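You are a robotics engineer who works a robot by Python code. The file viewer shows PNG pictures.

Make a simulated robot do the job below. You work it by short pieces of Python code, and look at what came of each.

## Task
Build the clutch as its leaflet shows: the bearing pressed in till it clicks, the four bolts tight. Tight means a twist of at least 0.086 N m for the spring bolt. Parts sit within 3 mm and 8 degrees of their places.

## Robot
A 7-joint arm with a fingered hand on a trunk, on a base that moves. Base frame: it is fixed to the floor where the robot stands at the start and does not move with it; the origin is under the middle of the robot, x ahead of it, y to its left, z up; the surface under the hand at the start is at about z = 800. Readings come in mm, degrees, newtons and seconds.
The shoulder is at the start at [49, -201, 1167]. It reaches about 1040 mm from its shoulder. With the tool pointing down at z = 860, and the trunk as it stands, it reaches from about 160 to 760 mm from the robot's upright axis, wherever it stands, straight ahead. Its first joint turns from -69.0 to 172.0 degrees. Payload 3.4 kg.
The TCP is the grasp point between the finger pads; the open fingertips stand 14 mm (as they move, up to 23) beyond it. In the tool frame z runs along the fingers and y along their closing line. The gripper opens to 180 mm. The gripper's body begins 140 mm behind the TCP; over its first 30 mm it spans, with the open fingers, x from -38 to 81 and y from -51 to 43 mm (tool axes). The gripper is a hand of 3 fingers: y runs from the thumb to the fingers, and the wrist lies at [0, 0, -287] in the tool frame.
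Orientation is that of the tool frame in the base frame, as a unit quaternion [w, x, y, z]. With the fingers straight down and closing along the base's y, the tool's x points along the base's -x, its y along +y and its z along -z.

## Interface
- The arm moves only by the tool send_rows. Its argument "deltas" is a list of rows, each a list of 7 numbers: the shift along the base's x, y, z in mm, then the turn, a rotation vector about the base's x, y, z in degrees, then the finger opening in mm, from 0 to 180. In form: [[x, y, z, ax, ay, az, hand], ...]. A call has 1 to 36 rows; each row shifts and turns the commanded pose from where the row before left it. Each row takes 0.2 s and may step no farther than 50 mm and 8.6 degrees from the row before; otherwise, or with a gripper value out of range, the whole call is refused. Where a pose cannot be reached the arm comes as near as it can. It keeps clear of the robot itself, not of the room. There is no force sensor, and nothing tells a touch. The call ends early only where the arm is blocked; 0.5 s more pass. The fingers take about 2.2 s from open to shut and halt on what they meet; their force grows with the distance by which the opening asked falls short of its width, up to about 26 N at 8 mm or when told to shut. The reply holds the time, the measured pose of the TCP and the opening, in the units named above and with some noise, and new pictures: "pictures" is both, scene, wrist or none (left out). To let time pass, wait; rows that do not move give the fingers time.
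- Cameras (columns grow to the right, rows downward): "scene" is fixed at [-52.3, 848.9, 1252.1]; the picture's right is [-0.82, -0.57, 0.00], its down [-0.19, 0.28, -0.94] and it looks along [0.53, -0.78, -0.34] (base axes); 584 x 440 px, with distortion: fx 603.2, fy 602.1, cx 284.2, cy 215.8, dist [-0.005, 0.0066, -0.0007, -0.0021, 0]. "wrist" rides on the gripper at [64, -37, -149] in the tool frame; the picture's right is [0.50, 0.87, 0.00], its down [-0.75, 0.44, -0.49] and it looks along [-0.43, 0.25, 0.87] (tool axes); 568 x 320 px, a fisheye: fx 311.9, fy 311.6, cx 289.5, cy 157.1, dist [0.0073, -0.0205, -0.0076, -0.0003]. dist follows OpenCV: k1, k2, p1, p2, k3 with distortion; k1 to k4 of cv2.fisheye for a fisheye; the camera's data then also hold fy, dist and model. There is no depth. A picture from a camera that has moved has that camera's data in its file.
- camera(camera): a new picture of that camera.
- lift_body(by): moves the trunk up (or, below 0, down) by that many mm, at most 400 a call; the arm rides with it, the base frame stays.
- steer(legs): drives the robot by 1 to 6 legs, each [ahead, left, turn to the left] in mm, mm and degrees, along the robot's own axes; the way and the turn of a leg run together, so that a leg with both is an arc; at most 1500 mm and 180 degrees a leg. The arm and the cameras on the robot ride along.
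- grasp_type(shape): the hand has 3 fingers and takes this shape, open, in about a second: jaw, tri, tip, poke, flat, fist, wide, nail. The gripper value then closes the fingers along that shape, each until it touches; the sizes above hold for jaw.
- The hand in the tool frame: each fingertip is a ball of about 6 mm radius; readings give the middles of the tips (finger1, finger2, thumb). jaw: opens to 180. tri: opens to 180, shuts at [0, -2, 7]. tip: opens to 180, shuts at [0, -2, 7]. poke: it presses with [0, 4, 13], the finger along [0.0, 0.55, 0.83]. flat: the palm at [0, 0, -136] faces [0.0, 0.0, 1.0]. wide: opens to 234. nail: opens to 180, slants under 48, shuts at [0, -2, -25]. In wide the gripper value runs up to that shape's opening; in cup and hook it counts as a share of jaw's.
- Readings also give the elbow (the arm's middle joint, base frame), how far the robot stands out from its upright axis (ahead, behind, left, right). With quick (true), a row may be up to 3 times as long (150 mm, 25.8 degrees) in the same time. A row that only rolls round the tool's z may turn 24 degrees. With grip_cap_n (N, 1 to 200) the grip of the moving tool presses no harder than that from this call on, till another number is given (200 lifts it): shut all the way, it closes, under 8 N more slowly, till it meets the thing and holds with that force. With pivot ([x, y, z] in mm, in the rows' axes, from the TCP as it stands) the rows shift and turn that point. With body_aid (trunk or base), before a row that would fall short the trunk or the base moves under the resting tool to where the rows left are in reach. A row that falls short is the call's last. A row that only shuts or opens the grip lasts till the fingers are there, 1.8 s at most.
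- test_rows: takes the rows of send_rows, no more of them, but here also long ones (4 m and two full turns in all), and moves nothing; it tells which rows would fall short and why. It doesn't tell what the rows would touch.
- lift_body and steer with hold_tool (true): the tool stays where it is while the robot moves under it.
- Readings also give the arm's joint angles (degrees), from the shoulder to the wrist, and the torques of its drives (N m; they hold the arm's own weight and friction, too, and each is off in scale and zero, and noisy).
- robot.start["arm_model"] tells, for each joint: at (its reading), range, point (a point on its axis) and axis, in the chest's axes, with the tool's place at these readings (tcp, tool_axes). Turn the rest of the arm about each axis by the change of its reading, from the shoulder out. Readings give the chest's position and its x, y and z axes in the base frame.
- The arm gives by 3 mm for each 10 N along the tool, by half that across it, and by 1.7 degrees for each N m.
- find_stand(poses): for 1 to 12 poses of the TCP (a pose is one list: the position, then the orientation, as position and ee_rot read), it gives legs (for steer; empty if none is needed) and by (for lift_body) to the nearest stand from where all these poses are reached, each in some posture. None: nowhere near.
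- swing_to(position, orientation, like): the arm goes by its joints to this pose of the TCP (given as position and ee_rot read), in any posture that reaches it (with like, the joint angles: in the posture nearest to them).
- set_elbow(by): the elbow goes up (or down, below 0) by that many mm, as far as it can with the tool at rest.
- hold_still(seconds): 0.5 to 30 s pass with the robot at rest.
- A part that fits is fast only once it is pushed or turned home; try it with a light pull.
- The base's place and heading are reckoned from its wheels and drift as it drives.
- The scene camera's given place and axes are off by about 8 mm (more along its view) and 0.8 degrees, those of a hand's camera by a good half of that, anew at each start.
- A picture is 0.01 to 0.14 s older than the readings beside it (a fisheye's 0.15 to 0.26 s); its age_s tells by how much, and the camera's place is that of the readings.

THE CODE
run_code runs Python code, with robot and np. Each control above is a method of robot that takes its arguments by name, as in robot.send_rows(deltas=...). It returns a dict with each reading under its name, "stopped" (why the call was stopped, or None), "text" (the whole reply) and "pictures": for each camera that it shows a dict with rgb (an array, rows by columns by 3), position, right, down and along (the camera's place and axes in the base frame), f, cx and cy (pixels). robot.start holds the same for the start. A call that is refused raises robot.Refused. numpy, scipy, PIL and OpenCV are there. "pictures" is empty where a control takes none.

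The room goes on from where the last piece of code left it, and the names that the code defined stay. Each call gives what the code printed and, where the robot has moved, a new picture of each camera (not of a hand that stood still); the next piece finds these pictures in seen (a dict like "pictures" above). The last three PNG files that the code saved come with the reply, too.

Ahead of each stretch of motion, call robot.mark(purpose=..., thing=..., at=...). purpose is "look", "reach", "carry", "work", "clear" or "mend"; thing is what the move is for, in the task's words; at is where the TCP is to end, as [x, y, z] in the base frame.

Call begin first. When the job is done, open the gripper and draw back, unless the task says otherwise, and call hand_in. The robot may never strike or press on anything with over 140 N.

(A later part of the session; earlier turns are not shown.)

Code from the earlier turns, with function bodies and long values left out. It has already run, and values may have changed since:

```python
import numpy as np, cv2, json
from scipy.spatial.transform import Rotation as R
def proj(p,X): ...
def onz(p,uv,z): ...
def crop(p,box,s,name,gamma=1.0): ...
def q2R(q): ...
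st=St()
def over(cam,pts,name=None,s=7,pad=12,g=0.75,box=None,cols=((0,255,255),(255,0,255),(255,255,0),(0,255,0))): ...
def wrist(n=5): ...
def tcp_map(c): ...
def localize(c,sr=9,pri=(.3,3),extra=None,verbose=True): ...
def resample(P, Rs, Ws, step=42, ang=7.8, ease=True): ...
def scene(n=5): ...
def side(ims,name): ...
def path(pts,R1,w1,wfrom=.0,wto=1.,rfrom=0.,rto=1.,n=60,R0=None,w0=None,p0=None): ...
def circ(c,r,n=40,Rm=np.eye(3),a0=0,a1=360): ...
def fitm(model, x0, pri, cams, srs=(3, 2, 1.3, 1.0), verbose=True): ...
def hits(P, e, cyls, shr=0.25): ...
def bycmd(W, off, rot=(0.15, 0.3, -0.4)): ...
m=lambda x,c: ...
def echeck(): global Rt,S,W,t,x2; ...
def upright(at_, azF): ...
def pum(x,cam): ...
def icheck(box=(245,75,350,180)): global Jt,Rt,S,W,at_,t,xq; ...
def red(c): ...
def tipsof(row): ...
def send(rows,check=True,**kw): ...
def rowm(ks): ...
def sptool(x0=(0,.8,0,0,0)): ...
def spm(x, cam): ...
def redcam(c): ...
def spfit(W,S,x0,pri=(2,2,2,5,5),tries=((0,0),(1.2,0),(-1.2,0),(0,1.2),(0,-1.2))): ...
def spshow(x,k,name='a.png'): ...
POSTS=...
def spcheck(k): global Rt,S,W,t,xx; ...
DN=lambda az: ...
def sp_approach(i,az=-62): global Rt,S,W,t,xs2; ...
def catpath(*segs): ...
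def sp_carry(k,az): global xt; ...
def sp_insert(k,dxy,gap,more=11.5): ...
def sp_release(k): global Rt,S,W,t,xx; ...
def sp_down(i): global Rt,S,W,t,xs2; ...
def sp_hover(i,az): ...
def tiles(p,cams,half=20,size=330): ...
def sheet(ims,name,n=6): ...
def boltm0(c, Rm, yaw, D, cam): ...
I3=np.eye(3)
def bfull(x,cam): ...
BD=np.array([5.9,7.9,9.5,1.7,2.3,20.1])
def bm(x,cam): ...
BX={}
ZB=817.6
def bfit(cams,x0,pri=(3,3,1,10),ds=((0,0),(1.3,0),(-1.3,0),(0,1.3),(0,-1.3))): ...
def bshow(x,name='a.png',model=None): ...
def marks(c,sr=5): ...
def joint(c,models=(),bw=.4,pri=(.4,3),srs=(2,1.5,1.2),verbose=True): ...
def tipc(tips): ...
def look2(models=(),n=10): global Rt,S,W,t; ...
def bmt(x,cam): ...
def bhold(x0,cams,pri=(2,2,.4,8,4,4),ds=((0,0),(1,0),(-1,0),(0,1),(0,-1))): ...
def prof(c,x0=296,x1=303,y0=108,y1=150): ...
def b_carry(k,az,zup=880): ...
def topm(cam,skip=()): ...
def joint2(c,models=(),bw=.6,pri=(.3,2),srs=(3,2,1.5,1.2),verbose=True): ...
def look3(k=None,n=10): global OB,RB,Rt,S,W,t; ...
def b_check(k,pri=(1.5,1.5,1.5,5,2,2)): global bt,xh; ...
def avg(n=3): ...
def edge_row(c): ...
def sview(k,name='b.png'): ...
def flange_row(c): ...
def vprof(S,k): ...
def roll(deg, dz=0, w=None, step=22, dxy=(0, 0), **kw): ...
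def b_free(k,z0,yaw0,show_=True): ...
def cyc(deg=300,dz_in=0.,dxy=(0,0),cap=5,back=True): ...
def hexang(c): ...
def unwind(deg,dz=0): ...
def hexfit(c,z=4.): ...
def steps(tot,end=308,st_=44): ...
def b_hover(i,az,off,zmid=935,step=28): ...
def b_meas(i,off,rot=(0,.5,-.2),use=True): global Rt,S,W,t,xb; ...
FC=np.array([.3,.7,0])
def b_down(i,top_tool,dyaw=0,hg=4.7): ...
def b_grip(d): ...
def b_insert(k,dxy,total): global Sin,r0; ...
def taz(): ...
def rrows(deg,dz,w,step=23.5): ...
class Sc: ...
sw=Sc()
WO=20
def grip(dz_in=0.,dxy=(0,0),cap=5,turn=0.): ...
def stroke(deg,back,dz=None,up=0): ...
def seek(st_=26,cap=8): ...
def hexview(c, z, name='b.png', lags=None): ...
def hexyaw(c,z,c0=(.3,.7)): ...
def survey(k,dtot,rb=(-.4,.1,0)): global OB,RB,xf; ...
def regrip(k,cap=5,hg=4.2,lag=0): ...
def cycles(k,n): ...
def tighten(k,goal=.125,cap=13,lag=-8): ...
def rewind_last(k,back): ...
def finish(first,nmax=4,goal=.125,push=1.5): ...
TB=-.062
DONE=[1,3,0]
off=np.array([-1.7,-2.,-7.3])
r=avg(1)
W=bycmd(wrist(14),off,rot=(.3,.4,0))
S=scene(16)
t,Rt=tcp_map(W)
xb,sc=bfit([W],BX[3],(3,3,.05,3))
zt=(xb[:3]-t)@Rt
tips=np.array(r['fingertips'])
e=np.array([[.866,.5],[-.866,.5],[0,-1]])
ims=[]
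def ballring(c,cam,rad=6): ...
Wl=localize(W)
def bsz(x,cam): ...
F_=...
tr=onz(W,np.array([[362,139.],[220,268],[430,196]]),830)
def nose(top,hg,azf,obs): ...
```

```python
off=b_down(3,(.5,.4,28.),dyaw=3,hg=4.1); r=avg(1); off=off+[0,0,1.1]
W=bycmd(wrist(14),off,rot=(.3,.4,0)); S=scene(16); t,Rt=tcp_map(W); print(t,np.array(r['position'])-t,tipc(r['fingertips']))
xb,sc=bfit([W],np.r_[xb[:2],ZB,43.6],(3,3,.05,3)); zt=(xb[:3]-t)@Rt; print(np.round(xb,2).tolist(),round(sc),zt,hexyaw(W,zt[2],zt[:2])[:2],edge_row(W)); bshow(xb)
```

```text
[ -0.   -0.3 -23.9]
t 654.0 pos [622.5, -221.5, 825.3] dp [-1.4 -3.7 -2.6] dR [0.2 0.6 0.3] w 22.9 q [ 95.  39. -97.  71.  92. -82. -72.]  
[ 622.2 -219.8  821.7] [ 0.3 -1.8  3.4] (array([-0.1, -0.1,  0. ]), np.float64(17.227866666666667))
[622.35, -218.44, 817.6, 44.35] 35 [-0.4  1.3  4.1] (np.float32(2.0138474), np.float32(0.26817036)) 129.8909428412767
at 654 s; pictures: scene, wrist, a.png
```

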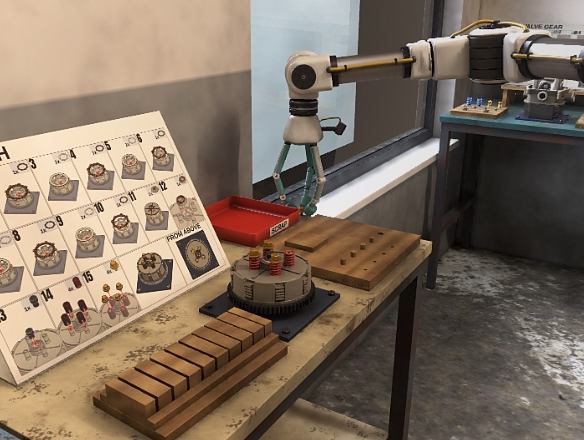

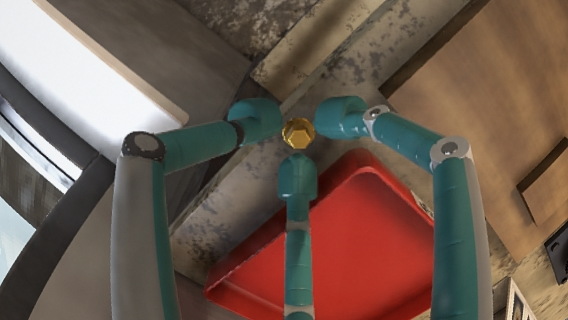

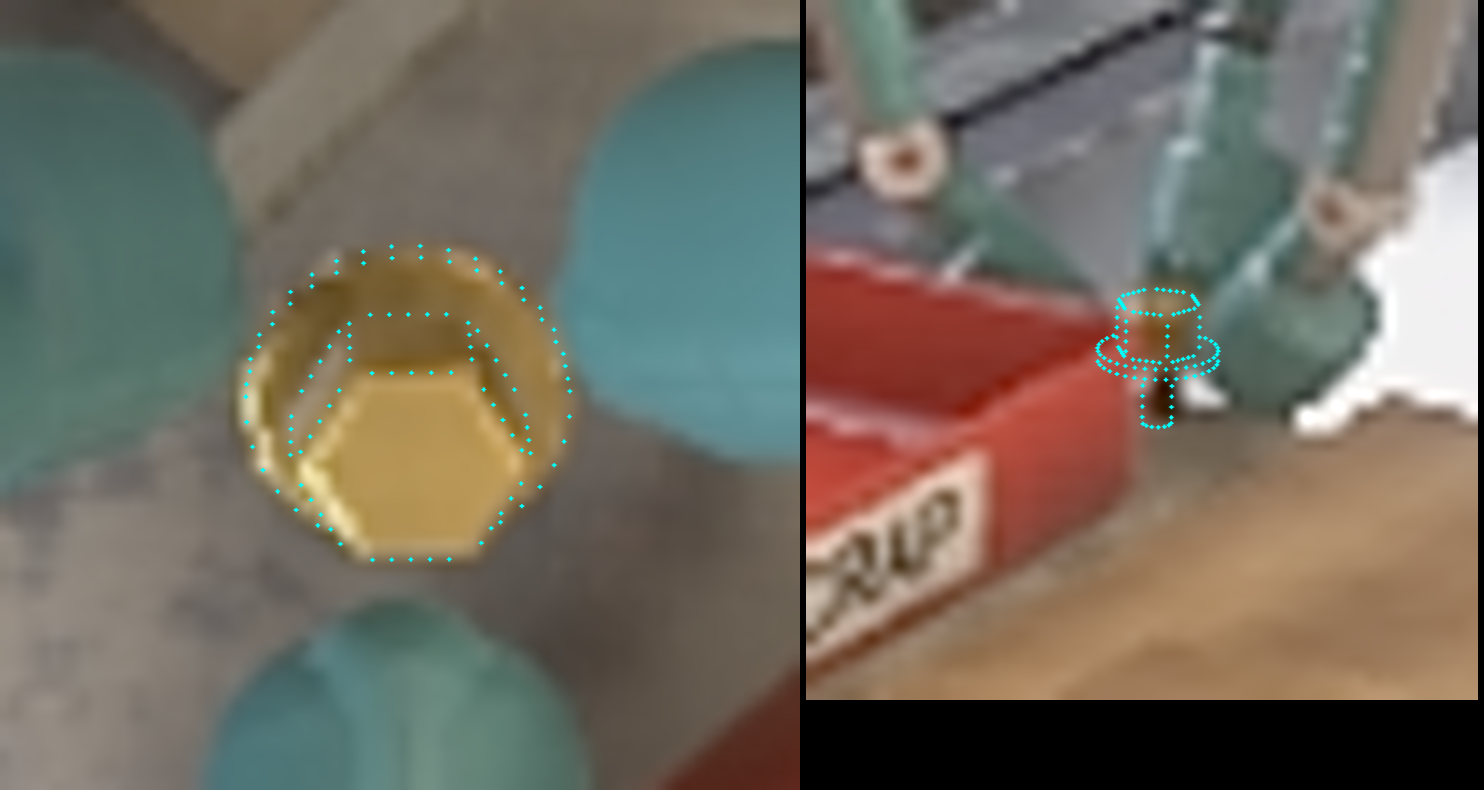

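```python
Wg=b_grip(Rt@np.array([0,.6,0])+[0,0,.2]); print('edge',edge_row(Wg))
robot.mark(purpose='carry',thing='spring bolt',at=[*POSTS[2].tolist(),905])
r=send([[0,0,2.2,0,0,0,0]],pictures='none'); r=avg(1); Wg1=wrist(8); print(edge_row(Wg1),tipc(r['fingertips']))
side([crop(c,(275,105,325,160),12,None,.6) for c in(W,Wg,Wg1)],'a.png')
```

```text
t 655.9 pos [623.2, -220.6, 826.6] dp [-0.6 -3.4 -1.5] dR [0.3 0.6 0.3] w 10.2 q [ 95.  39. -97.  71.  92. -82. -72.]  
[[9.1, 5.4, 6.8], [-9.6, 4.9, 7.0], [0.9, -11.1, 6.9]] (array([-0.1, -0.3,  0. ]), np.float64(10.814733333333335))
edge 128.5692786577125
t 656.7 pos [623.2, -220.6, 829.9] dp [-0.6 -3.4 -0.4] dR [0.2 0.6 0.3] w 10.2 q [ 95.  39. -97.  71.  92. -83. -72.]  
128.56806752873564 (array([-0.1, -0.3,  0. ]), np.float64(10.814733333333335))
at 657 s; pictures: scene, wrist, a.png
```

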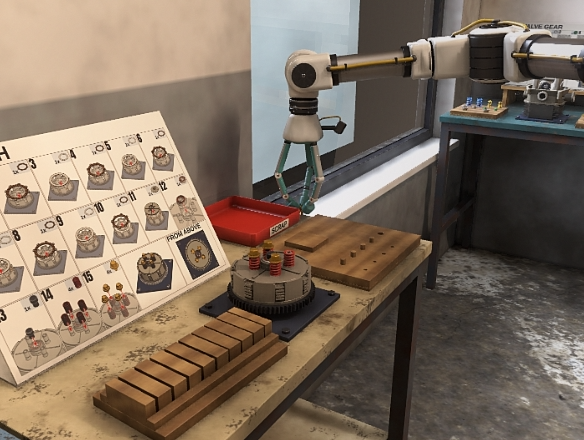

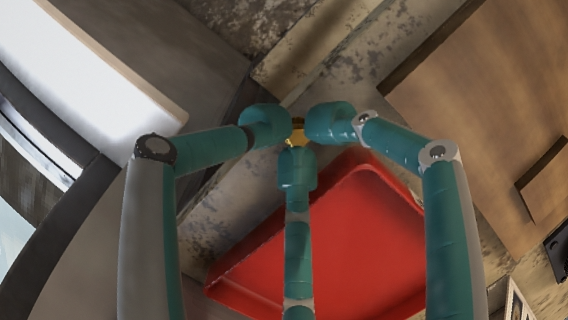

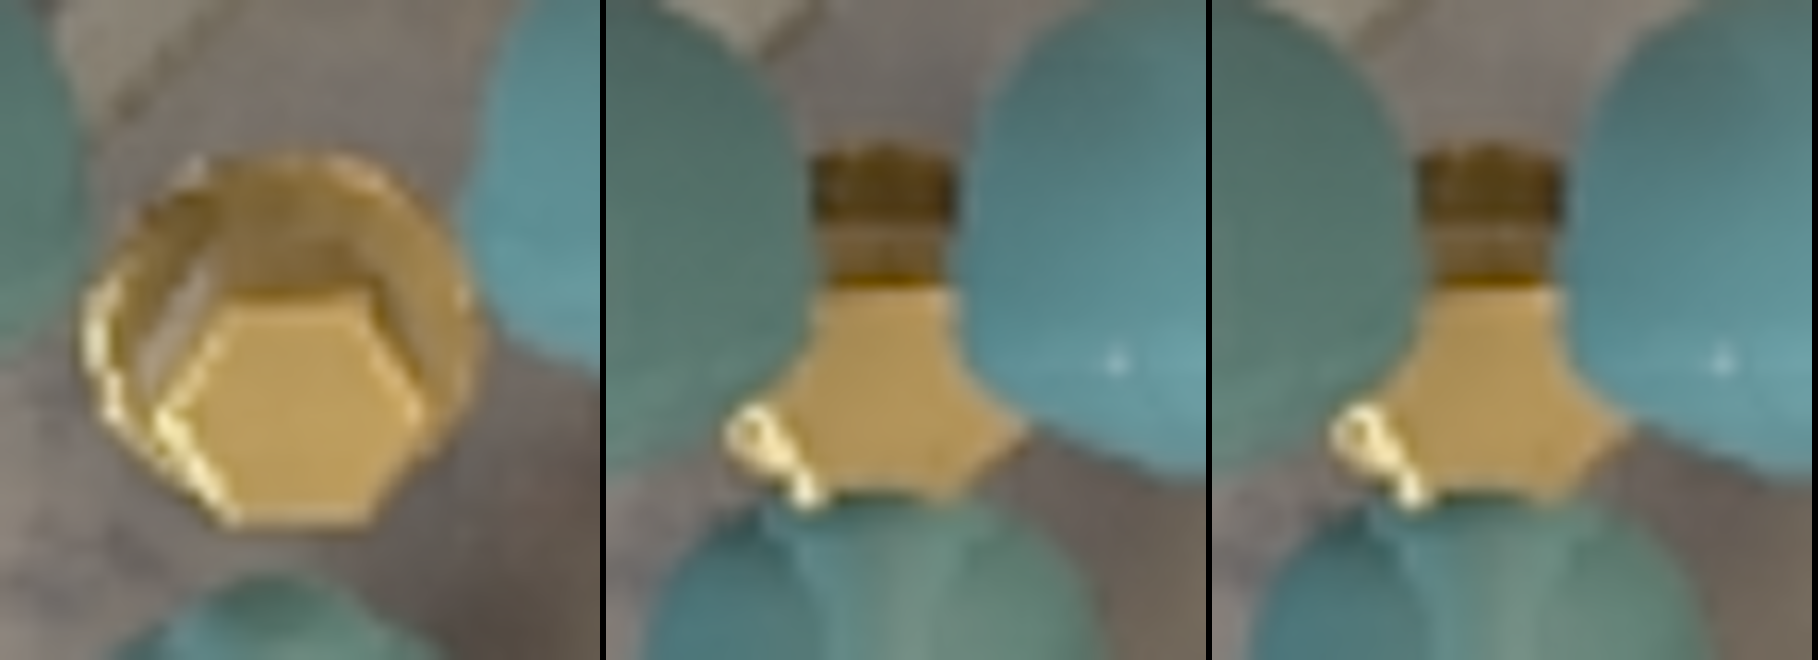

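```python
bt=np.array([0.,.4,4.3]); OB=np.array([-.5,-2.2,-5.]); RB=(-.4,0,.1); byaw=0
R1=DN(66); ph=np.r_[POSTS[2],886.3+BD[5]+4]-OB-R1@bt; p1=np.r_[st.p[:2],865]
P,Rs,Ws=catpath(path([p1],st.R,0,n=20),path([np.r_[p1[:2],935],np.r_[ph[:2],965],ph],R1,0,p0=p1,rfrom=.1,rto=.85)); rows=resample(P,Rs,Ws,step=24); print(len(rows))
r=send(rows,pictures='none'); r=avg(1); print(r['fingertips'],tipc(r['fingertips'])); b_check(2,pri=(1,1,1,5,1,1)); print('edge',edge_row(W))
side([crop(Wg,(275,105,325,160),12,None,.6),crop(W,(275,105,325,160),12,None,.6),sview(2,None)],'b.png')
```

```text
24
t 662.4 pos [421.5, 136.6, 920.0] dp [-0.3 -3.7  0.3] dR [-0.3 -0.2  0.5] w 10.3 q [ 102.   22.  -91.  112.   95.  -90. -156.]  
[[9.1, 5.4, 6.8], [-9.6, 4.9, 7.0], [0.9, -11.1, 6.9]] (array([-0.1, -0.3,  0. ]), np.float64(10.814733333333335))
joint 2 [-0.05 -0.21 -0.02 -0.92  0.76  1.1 ] score 16 of 32
tcp [421.  138.8 915.5] minus cmd [-0.9 -1.5 -4.2] rot [-0.5 -0.2  0.1]
fit [420.25, 137.44, 911.3, 66.6, -0.21, -6.07] 24 top in tool [-0.19, 1.5, 4.24] top off [-0.96, -0.31] tip off [1.16, -0.38, 6.81] yaw in tool 0.5
edge 129.96305849871592
at 663 s; pictures: scene, wrist, a.png, b.png
```

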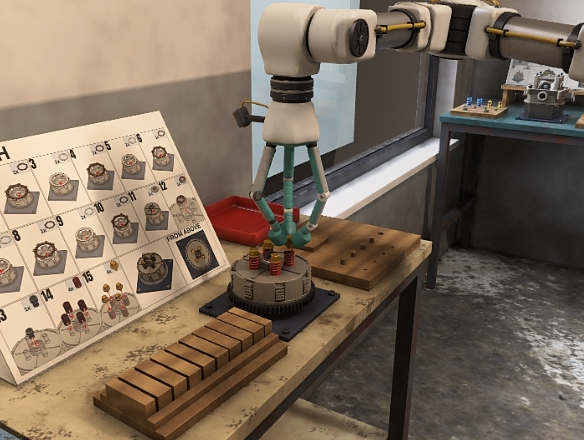

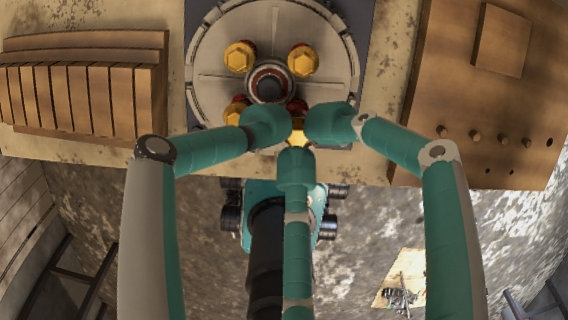

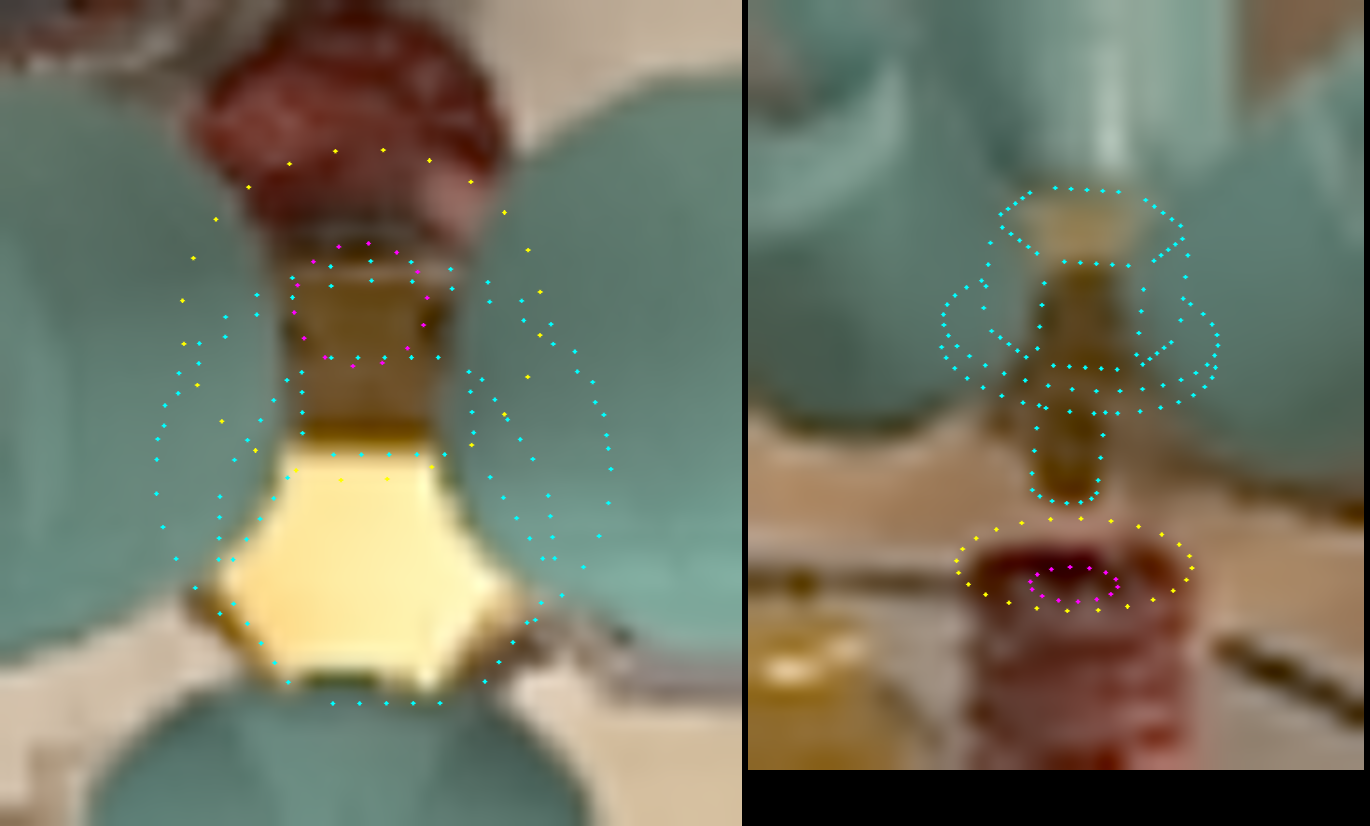

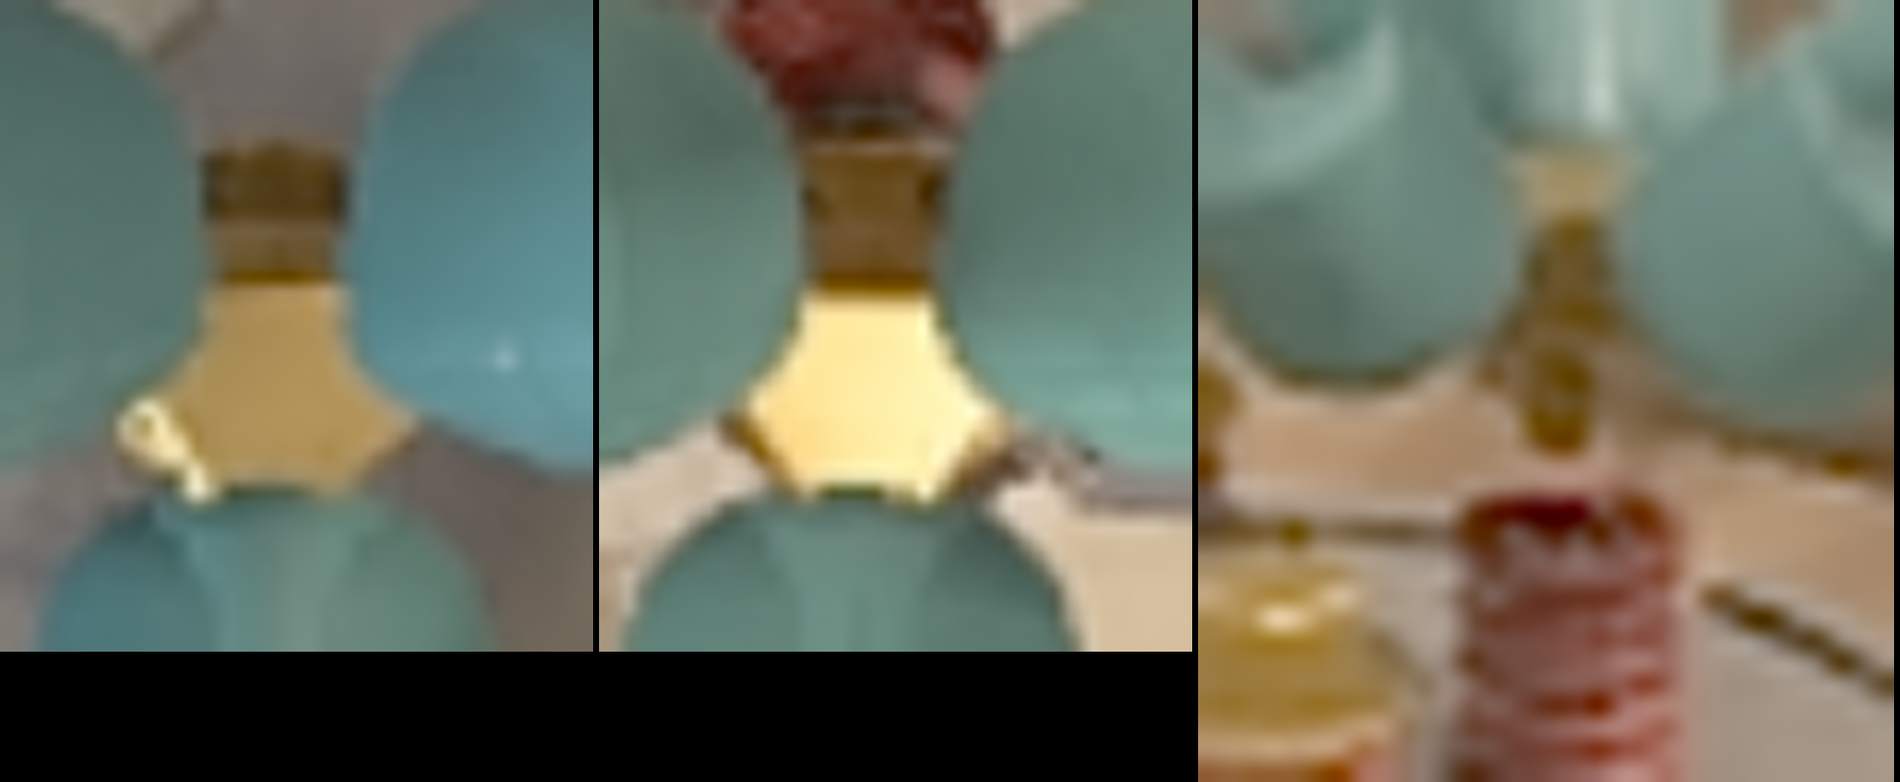

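```python
OB=np.array([-.8,-1.8,-4.4]); b_insert(2,(-.15,-.5),12.5)
```

```text
t 664.3 pos [421.1, 137.6, 909.4] dp [-0.6 -2.2 -1.2] dR [-0.2 -0.2  0.3] w 10.3 q [ 101.   22.  -92.  112.   94.  -89. -156.]  
force on the work [ 0.1  0.4 -0.1] d torque [0.05, -0.44, -0.06, 0.09, -0.09, 0.03, 0.02]
edge 129.96305849871592 129.5581993094335
t 664.9 pos [420.5, 136.9, 907.6] dp [-1.2 -2.9  1.6] dR [-0.2 -0.2  0.3] w 10.6 q [ 101.   22.  -92.  112.   94.  -89. -156.]  
force on the work [ 0.5  1.4 -4. ] d torque [-1.49, -0.87, -1.38, -0.22, 0.22, 0.39, -0.01]
joint 1 [-0.03 -0.24 -0.36 -0.36 -0.02  2.22] score 20 of 32
tcp [421.1 138.4 903.5] minus cmd [-0.6 -1.4 -2.5] rot [-0.4 -0.2 -0.3]
fit [420.46, 136.86, 899.18, 64.29, 2.76, -2.41] 20 top in tool [-0.02, 1.63, 4.32] top off [-0.75, -0.88] tip off [0.1, 0.08, -5.38] yaw in tool -1.4
edge 129.6011187567738
at 665 s; pictures: scene, wrist, a.png, b.png
```

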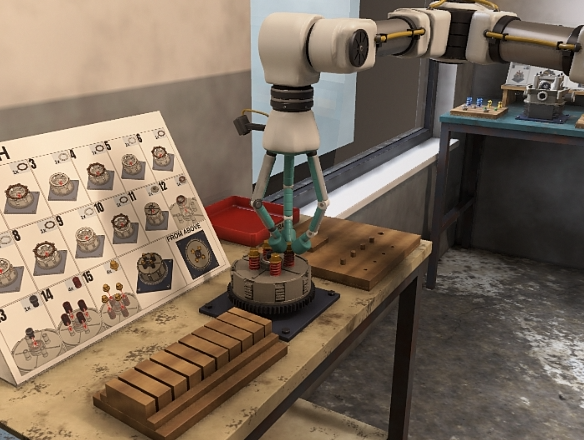

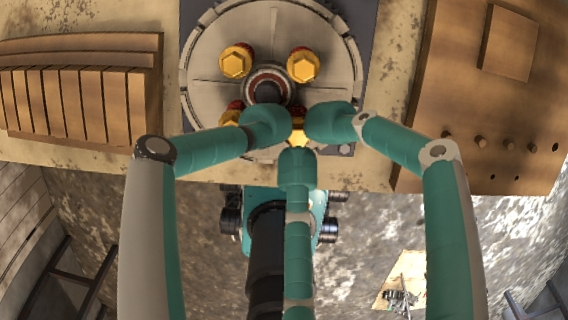

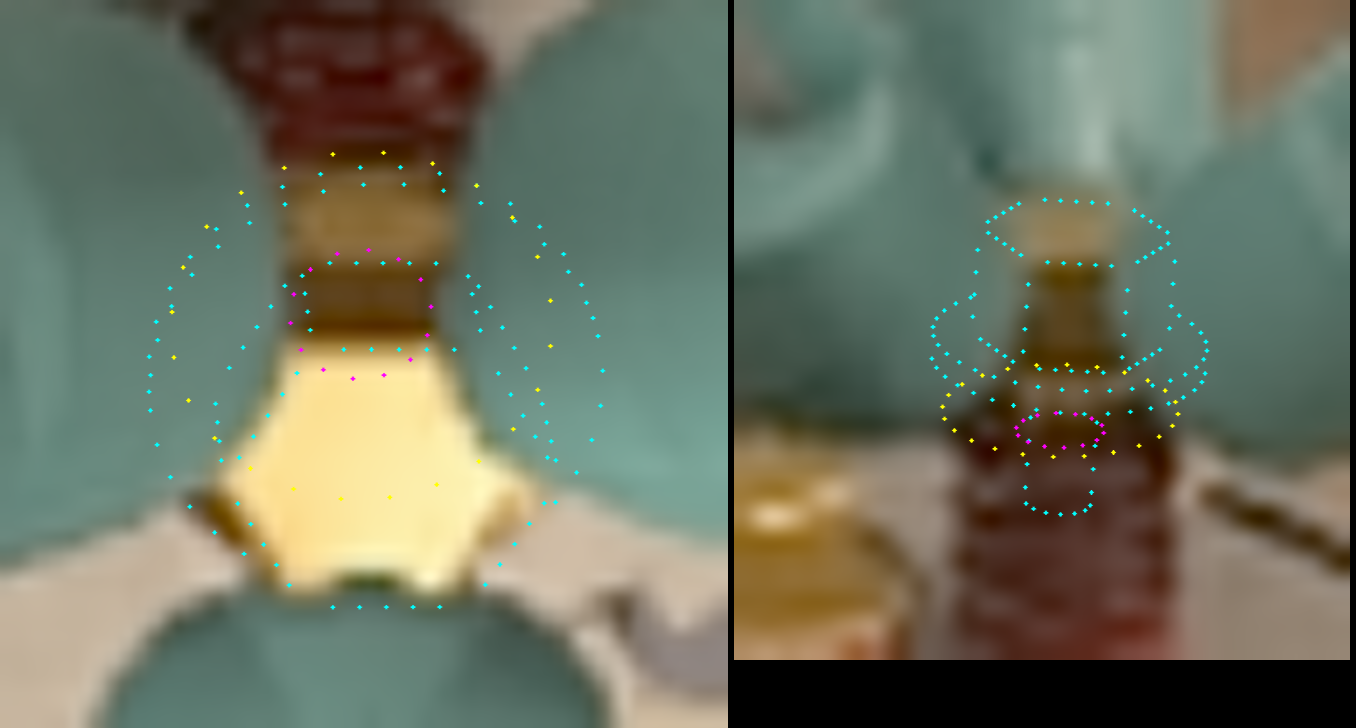

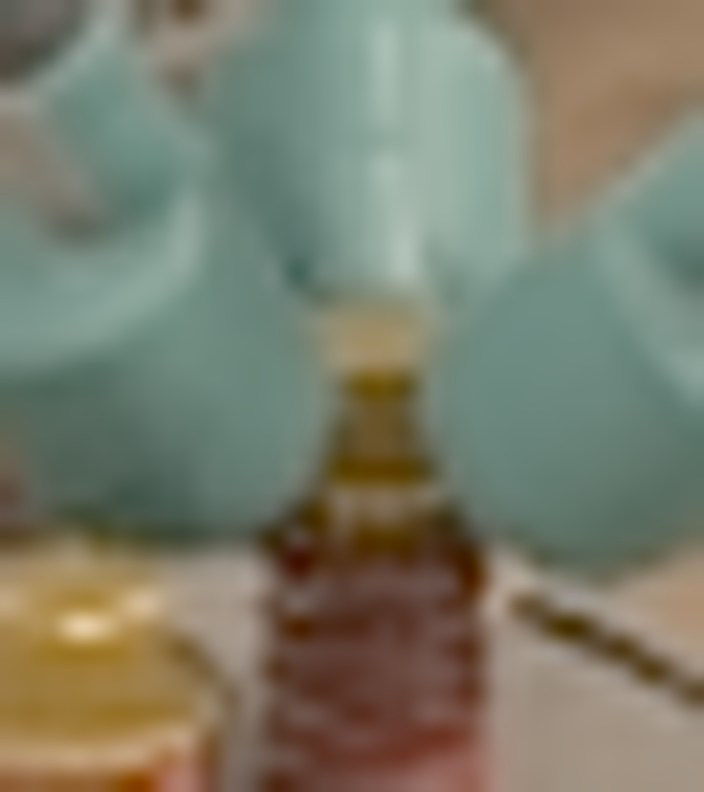

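```python
_topm=topm
def topm(cam,skip=()):
    P,T,V=_topm(cam,skip); P=[P];T=[T];V=[V]
    for k in DONE:
        if k in skip: continue
        p,t_=circ([*POSTS[k],886.],9.5,36); P.append(p);T.append(t_); V.append(~hits(p-[*POSTS[k],894.4],cam['position']-[*POSTS[k],894.4],[(7.5,-8,0)])*.6)
    return np.vstack(P),np.vstack(T),np.concatenate(V)
k=2; sw.z0=899.7; sw.tot=0; sw.yaw=66.; sw.ims=[]
robot.mark(purpose='work',thing='spring bolt',at=st.p.tolist())
OB=np.array([-.6,-1.9,-5.]); stroke(325,300,dz=-.3,up=2.3); robot.hold_still(seconds=.5); survey(k,325); cycles(k,4)
```

```text
t 668.9 pos [420.6, 136.2, 906.7] dp [-1.1 -3.6  1. ] dR [-0.2 -0.2  0.1] w 10.5 q [ 111.   20. -103.  112.  100.  -78.  168.]  
   torque -0.08 w 10.5
t 669.8 pos [420.4, 135.3, 906.4] dp [-1.3 -4.5 -1.6] dR [-0.2 -0.4  0.2] w 18.2 q [ 111.   20. -103.  113.  100.  -78.  168.]  
t 673.2 pos [420.9, 135.6, 907.7] dp [-0.8 -4.2 -0.3] dR [-0.4  0.2  0.3] w 19.6 q [ 102.   22.  -92.  112.   94.  -88. -131.]  
joint 30 [ 0.19  0.24  0.25  1.49 -0.5  -0.05] score 42 of 74
tcp [421.8 137.6 903.3] minus cmd [ 0.1 -2.2 -4.7] rot [-0.2  0.3  0.2]
  >> total 322 (slip 3), top by turns 898.81, seen 898.83, lag 2.8 q 0.40, in tool [-0.7  0.3  4.5] tips 16.0
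  regrip [-0.3  0.7 -0.3] 2.8
t 675.2 pos [421.9, 135.8, 907.8] dp [ 0.5 -4.7  0.1] dR [-0.2  0.2  0.2] w 8.0 q [ 102.   22.  -92.  112.   94.  -88. -131.]  
t 678.5 pos [420.3, 137.5, 906.3] dp [-1.1 -3.  -0.6] dR [-0.3 -0.4  0.2] w 7.9 q [ 110.   20. -102.  112.   99.  -79.  166.]  
   torque -0.03 w 7.9
t 679.6 pos [419.5, 136.1, 906.7] dp [-1.9 -4.4 -0.2] dR [-0.4 -0.3  0.3] w 18.3 q [ 110.   20. -102.  112.   99.  -79.  166.]  
t 682.9 pos [419.7, 136.1, 905.1] dp [-1.7 -4.4 -1.8] dR [-0.3  0.2  0.3] w 19.2 q [ 100.   22.  -93.  112.   94.  -88. -133.]  
joint 20 [ 0.15  0.27  0.36 -0.23  0.22 -1.23] score 39 of 71
tcp [420.5 138.5 901.4] minus cmd [-0.9 -2.  -5.5] rot [-0.2  0.4  0.4]
  >> total 616 (slip 4), top by turns 897.99, seen 897.96, lag 6.9 q 0.36, in tool [0.9 0.  3.4] tips 15.9
  regrip [0.6 0.  0.8] 6.9
t 685.0 pos [420.5, 137.4, 904.8] dp [-1.5 -3.2 -2.9] dR [-0.2  0.1  0.6] w 8.2 q [ 100.   22.  -92.  112.   93.  -88. -141.]  
t 688.6 pos [421.2, 136.8, 905.7] dp [-0.8 -3.8 -1.1] dR [-0.3 -0.4  0.1] w 8.1 q [ 109.   20. -102.  112.   99.  -80.  167.]  
   torque -0.03 w 8.1
t 690.0 pos [421.2, 136.1, 905.3] dp [-0.8 -4.5 -1.5] dR [-0.4 -0.2  0.3] w 20.7 q [ 109.   20. -102.  112.   99.  -80.  167.]  
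t 693.3 pos [421.8, 135.6, 904.4] dp [-0.2 -5.  -2.4] dR [-0.2  0.2  0.4] w 21.0 q [ 100.   22.  -93.  112.   94.  -88. -133.]  
joint 28 [ 0.23  0.23  0.44  1.44 -0.59 -0.56] score 40 of 73
tcp [421.8 138.  901.1] minus cmd [-0.2 -2.6 -5.7] rot [-0.2  0.3  0.4]
  >> total 921 (slip 2), top by turns 897.14, seen 897.29, lag 2.2 q 0.39, in tool [-0.4  0.7  3.9] tips 16.4
  regrip [-0.3  0.4  0.3] 2.2
t 695.0 pos [421.5, 135.2, 905.4] dp [-0.2 -5.8 -1.7] dR [-0.3  0.1  0.2] w 8.9 q [ 100.   22.  -93.  112.   94.  -88. -133.]  
t 698.3 pos [421.0, 136.9, 904.0] dp [-0.7 -4.1 -2.3] dR [-0.4 -0.3  0.6] w 9.0 q [ 109.   20. -102.  112.   99.  -79.  166.]  
   torque -0.09 w 9.0
t 699.5 pos [421.5, 135.6, 903.6] dp [-0.2 -5.4 -2.7] dR [-0.3 -0.3  0.6] w 20.2 q [ 109.   20. -102.  112.   98.  -79.  166.]  
t 702.9 pos [420.2, 136.8, 903.8] dp [-1.5 -4.2 -2.5] dR [-0.4  0.1  0.8] w 20.6 q [ 101.   22.  -93.  112.   94.  -88. -133.]  
joint 5 [ 0.07  0.27  0.75  0.38  1.12 -1.  ] score 41 of 72
tcp [420.9 138.7 900. ] minus cmd [-0.8 -2.3 -6.3] rot [-0.3  0.4  0.8]
  >> total 1218 (slip 3), top by turns 896.32, seen 896.55, lag 5.1 q 0.39, in tool [0.6 0.4 3.5] tips 16.1
  regrip [ 0.3 -0.   0.7] 5.1
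t 704.9 pos [421.2, 137.7, 903.7] dp [-0.8 -3.2 -3.3] dR [-0.3  0.   0.5] w 8.4 q [ 101.   22.  -93.  112.   94.  -88. -138.]  
t 708.2 pos [421.2, 137.6, 903.2] dp [-0.8 -3.3 -2.9] dR [-0.3 -0.3  0.6] w 7.5 q [ 109.   20. -102.  112.   99.  -79.  166.]  
   torque -0.04 w 7.5
t 709.4 pos [421.2, 135.8, 903.7] dp [-0.8 -5.1 -2.4] dR [-0.3 -0.3  0.6] w 17.8 q [ 109.   20. -102.  112.   99.  -79.  166.]  
t 712.8 pos [420.9, 136.2, 903.2] dp [-1.1 -4.7 -2.9] dR [-0.4  0.   0.8] w 18.0 q [ 100.   21.  -93.  112.   93.  -88. -133.]  
joint 14 [ 0.07  0.15  0.95  1.31  0.81 -0.96] score 38 of 73
tcp [421.8 138.4 899. ] minus cmd [-0.2 -2.5 -7.1] rot [-0.3  0.2  0.9]
  >> total 1522 (slip 1), top by turns 895.47, seen 895.23, lag 1.1 q 0.46, in tool [-0.3  1.   3.7] tips 16.5
at 713 s; pictures: scene, wrist, b.png, a.png
```

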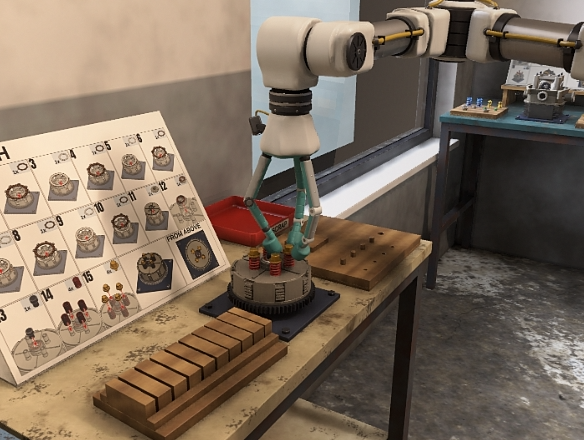

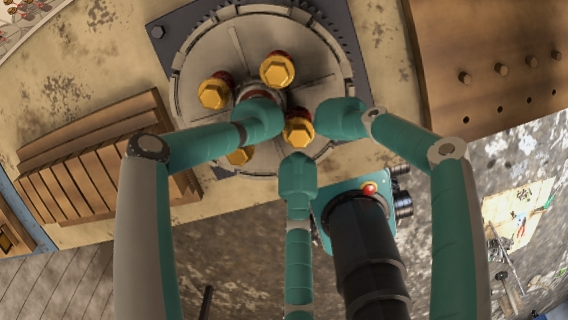

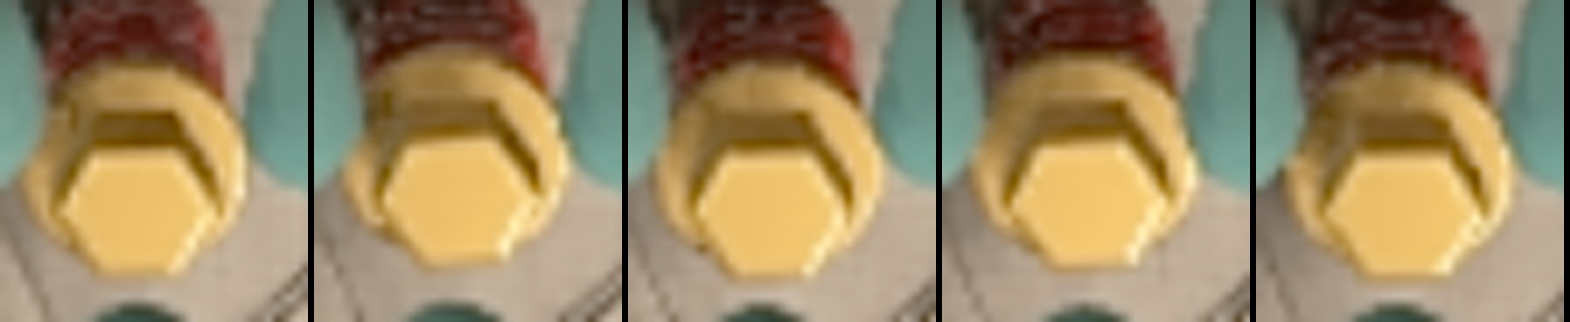

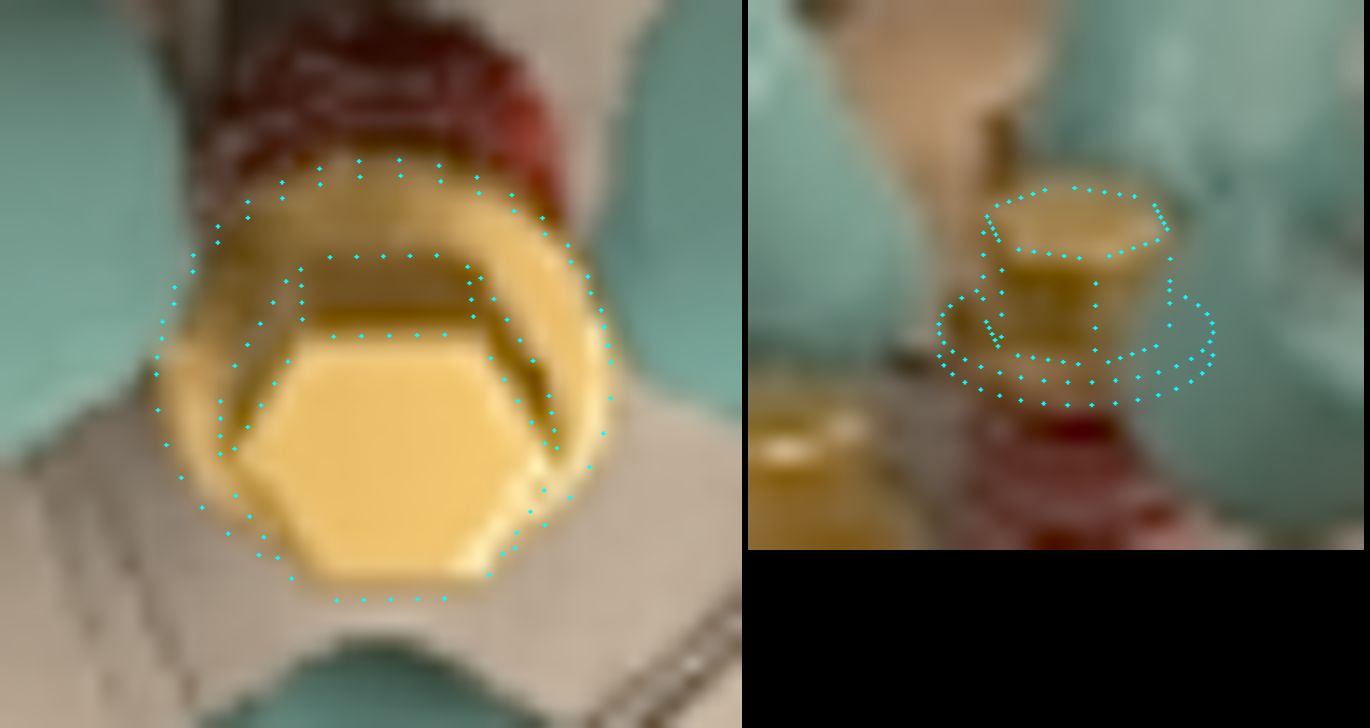

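```python
sw.last=sw.tot; regrip(2,cap=8); d=float(1800-sw.tot); r=send(rrows(d,-d/360,0),check=False,pictures='none'); sw.tot+=d; r=avg(2); Wn=wrist(6); print('twist',r['joint torques'][6]-TB,hexfit(Wn),hexyaw(Wn,4)[:2])
sw.yaw-=sw.tot-sw.last; send([[0,0,0,0,0,0,WO]],check=False,pictures='none'); send(rrows(-191,0,WO),check=False,pictures='none'); r=avg(1); OB=OB+[-.8,0,0]; survey(2,0,rb=(.3,.6,.6))
```

```text
regrip [-0.4  0.1  0.5] 1.1
t 714.5 pos [420.5, 136.2, 903.6] dp [-1.1 -4.9 -3. ] dR [-0.3  0.1  0.7] w 7.0 q [ 100.   22.  -93.  112.   94.  -88. -133.]  
t 717.6 pos [419.8, 137.1, 902.6] dp [-1.8 -4.  -3.3] dR [-0.3 -0.4  0.7] w 7.4 q [ 108.   21. -101.  112.   98.  -80.  145.]  
twist -0.022999999999999993 [ 0.1  0.2  0.9 14.4] (np.float32(3.9964752), np.float32(0.39437655))
t 720.6 pos [419.7, 137.6, 902.5] dp [-1.9 -3.5 -3.4] dR [-0.3 -0.4  0.8] w 20.1 q [ 108.   21. -101.  112.   98.  -80.  145.]  
t 723.1 pos [420.8, 136.9, 902.7] dp [-0.8 -4.2 -3.2] dR [0.3 0.6 0.7] w 20.5 q [102.  22. -95. 112.  95. -86. -46.]  
joint 58 [ 0.01 -0.02 -0.   -0.12 -0.63  0.14] score 27 of 62
tcp [420.6 138.  898.9] minus cmd [-1.  -3.1 -6.9] rot [0.3 0.6 0.6]
  >> total 1802 (slip -2), top by turns 894.70, seen 894.35, lag -11.2 q 0.24, in tool [-0.1 -0.4  4.4] tips 16.1
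at 724 s; pictures: scene, wrist, b.png, a.png
```

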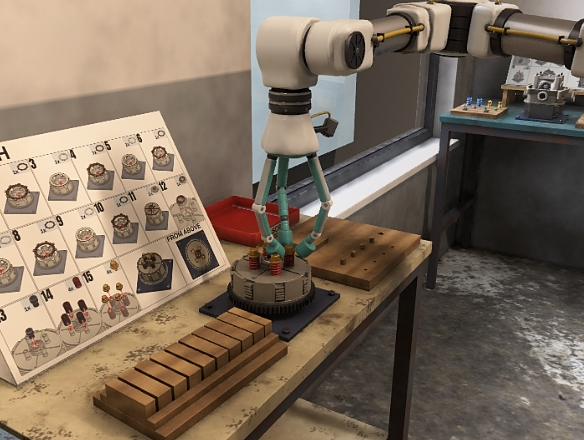

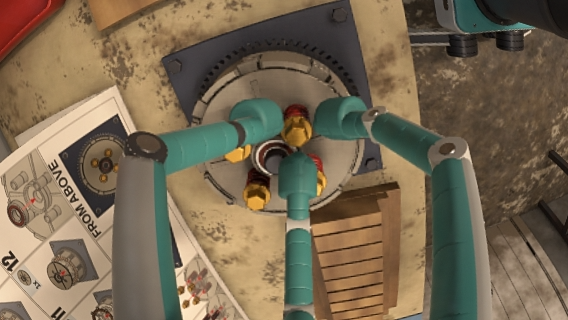

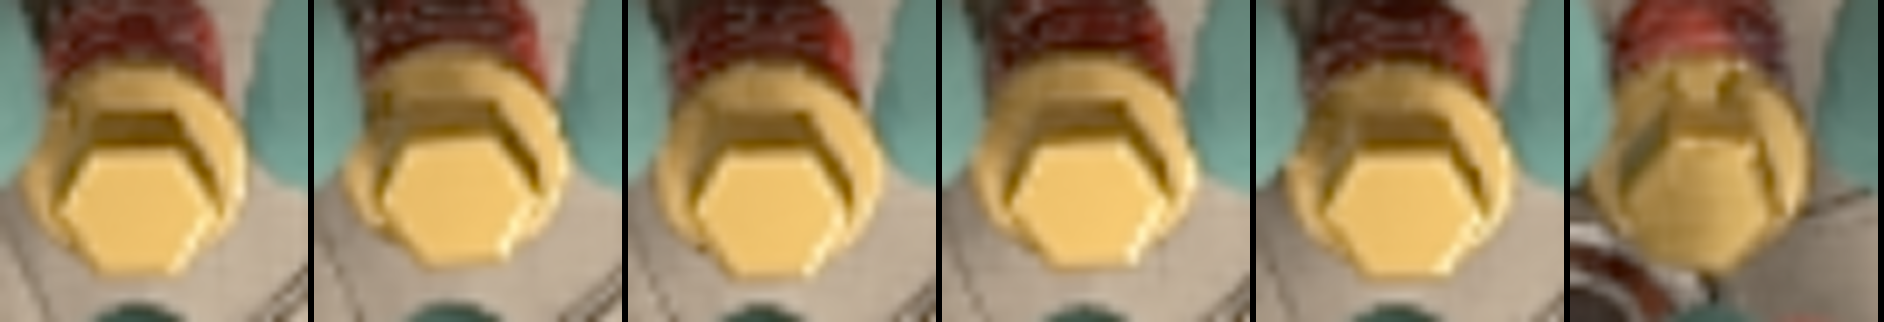

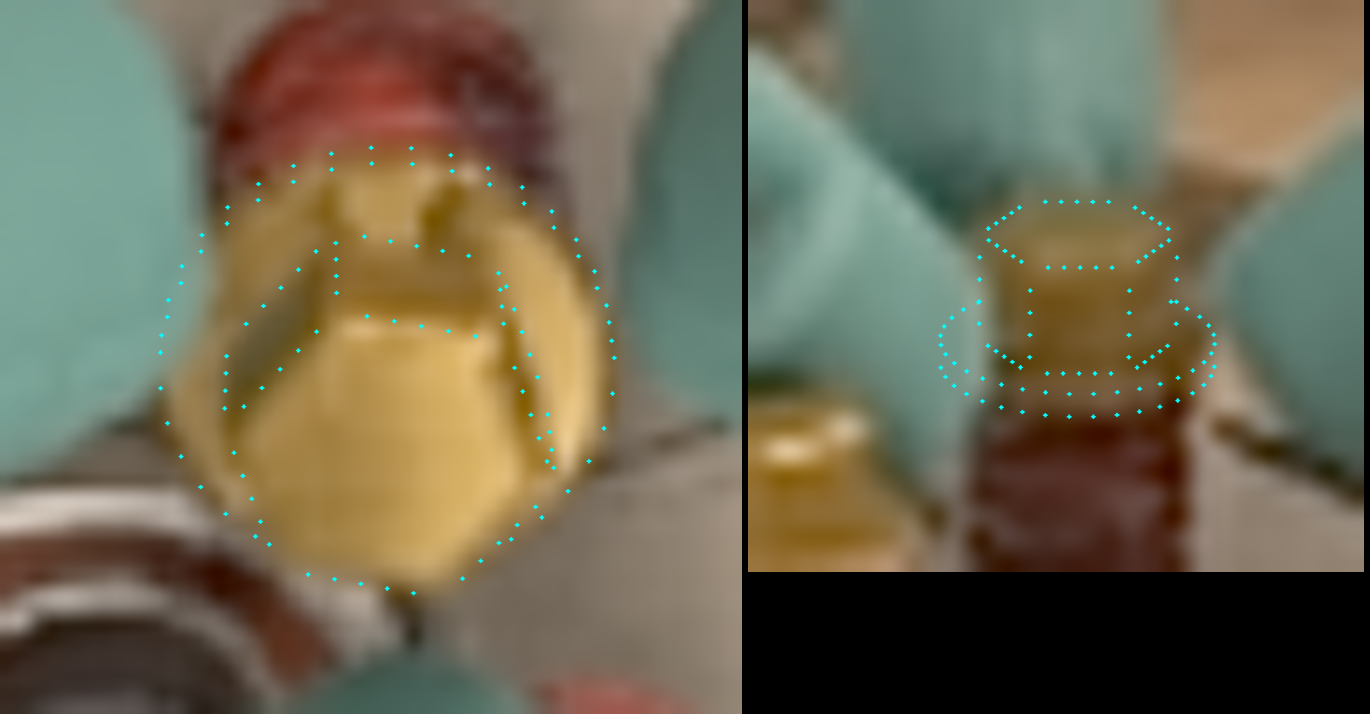

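```python
regrip(2,cap=13,hg=3.6,lag=-10); log=[]; a=0; seat=None
while st.last['joint angles'][6]<150:
    d=40 if a==0 else (18 if seat is None else 7); r=roll(d,-1.5 if a==0 else 0,step=11); a+=d; T1=r['joint torques'][6]; r=avg(2); T=(T1+2*r['joint torques'][6])/3-TB
    if T>.1: r=avg(3); T=(T+r['joint torques'][6]-TB)/2
    Wn=wrist(6); h=hexfit(Wn); lg,q,_=hexyaw(Wn,4.); log.append(Wn); print('   turned %d twist %.3f'%(a,T),'hex',np.round(h,1),'lag2 %.1f %.2f'%(lg,q),'tips %.1f'%tipc(r['fingertips'])[1])
    if seat is None and (T>.04 or (h[2]>10 and lg>10)): seat=a
    if T>.122 or (seat is not None and a-seat>=28) or tipc(r['fingertips'])[1]<8.3: break
side([crop(c,(275,105,325,160),7,None,.6) for c in log[-7:]],'b.png')
```

```text
regrip [ 0.7 -0.3 -0.8] -1.2
t 725.3 pos [419.9, 137.2, 902.1] dp [-2.4 -3.6 -3. ] dR [0.3 0.8 0.3] w 10.5 q [102.  22. -95. 112.  95. -86. -46.]  
t 726.9 pos [420.2, 137.5, 902.0] dp [-2.1 -3.3 -1.6] dR [0.3 0.4 0.5] w 10.4 q [102.  22. -96. 112.  95. -85.  -6.]  
   turned 40 twist 0.015 hex [-0.  -0.3 -2.6 13.2] lag2 -0.6 0.35 tips 9.5
t 728.9 pos [420.4, 137.7, 901.9] dp [-1.9 -3.1 -1.7] dR [0.5 0.3 0.7] w 10.6 q [104.  22. -97. 112.  96. -84.  12.]  
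   turned 58 twist 0.022 hex [ -0.4   0.3 -21.8   9.7] lag2 1.6 0.29 tips 9.5
t 730.7 pos [422.3, 137.2, 902.5] dp [-0.  -3.6 -1.1] dR [0.9 0.3 0.9] w 10.6 q [104.  22. -97. 112.  96. -83.  29.]  
   turned 76 twist -0.005 hex [-0.4 -0.1  6.8 11.4] lag2 2.3 0.25 tips 10.2
t 732.5 pos [422.2, 137.1, 902.5] dp [-0.1 -3.7 -1.1] dR [ 0.8 -0.2  1.1] w 10.5 q [104.  22. -98. 112.  95. -82.  47.]  
   turned 94 twist 0.079 hex [-0.8  0.2  5.6 11.8] lag2 7.8 0.34 tips 9.3
t 734.3 pos [422.3, 137.1, 902.6] dp [-0.  -3.7 -1. ] dR [ 0.6 -0.3  0.7] w 10.5 q [104.  22. -98. 112.  95. -82.  55.]  
   turned 101 twist 0.079 hex [-0.4  0.6  7.2 10.4] lag2 12.0 0.30 tips 9.4
t 735.9 pos [422.5, 136.9, 902.6] dp [ 0.2 -3.9 -1. ] dR [ 0.7 -0.4  1. ] w 10.5 q [104.  22. -98. 112.  95. -82.  62.]  
   turned 108 twist 0.099 hex [-1.1  0.1 17.7 10.4] lag2 11.8 0.17 tips 9.5
t 737.6 pos [422.5, 136.9, 902.6] dp [ 0.2 -3.9 -1. ] dR [ 0.7 -0.1  0.9] w 10.6 q [104.  22. -98. 112.  96. -83.  68.]  
   turned 115 twist 0.099 hex [-1.1  0.3 17.7  8.8] lag2 9.5 0.13 tips 9.5
t 739.3 pos [422.5, 136.9, 902.6] dp [ 0.2 -3.9 -1. ] dR [ 0.6 -0.5  0.8] w 10.7 q [105.  22. -98. 113.  96. -82.  76.]  
   turned 122 twist 0.150 hex [-0.9  0.1 19.5 11.3] lag2 26.4 0.10 tips 9.5
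at 742 s; pictures: scene, wrist, b.png
```

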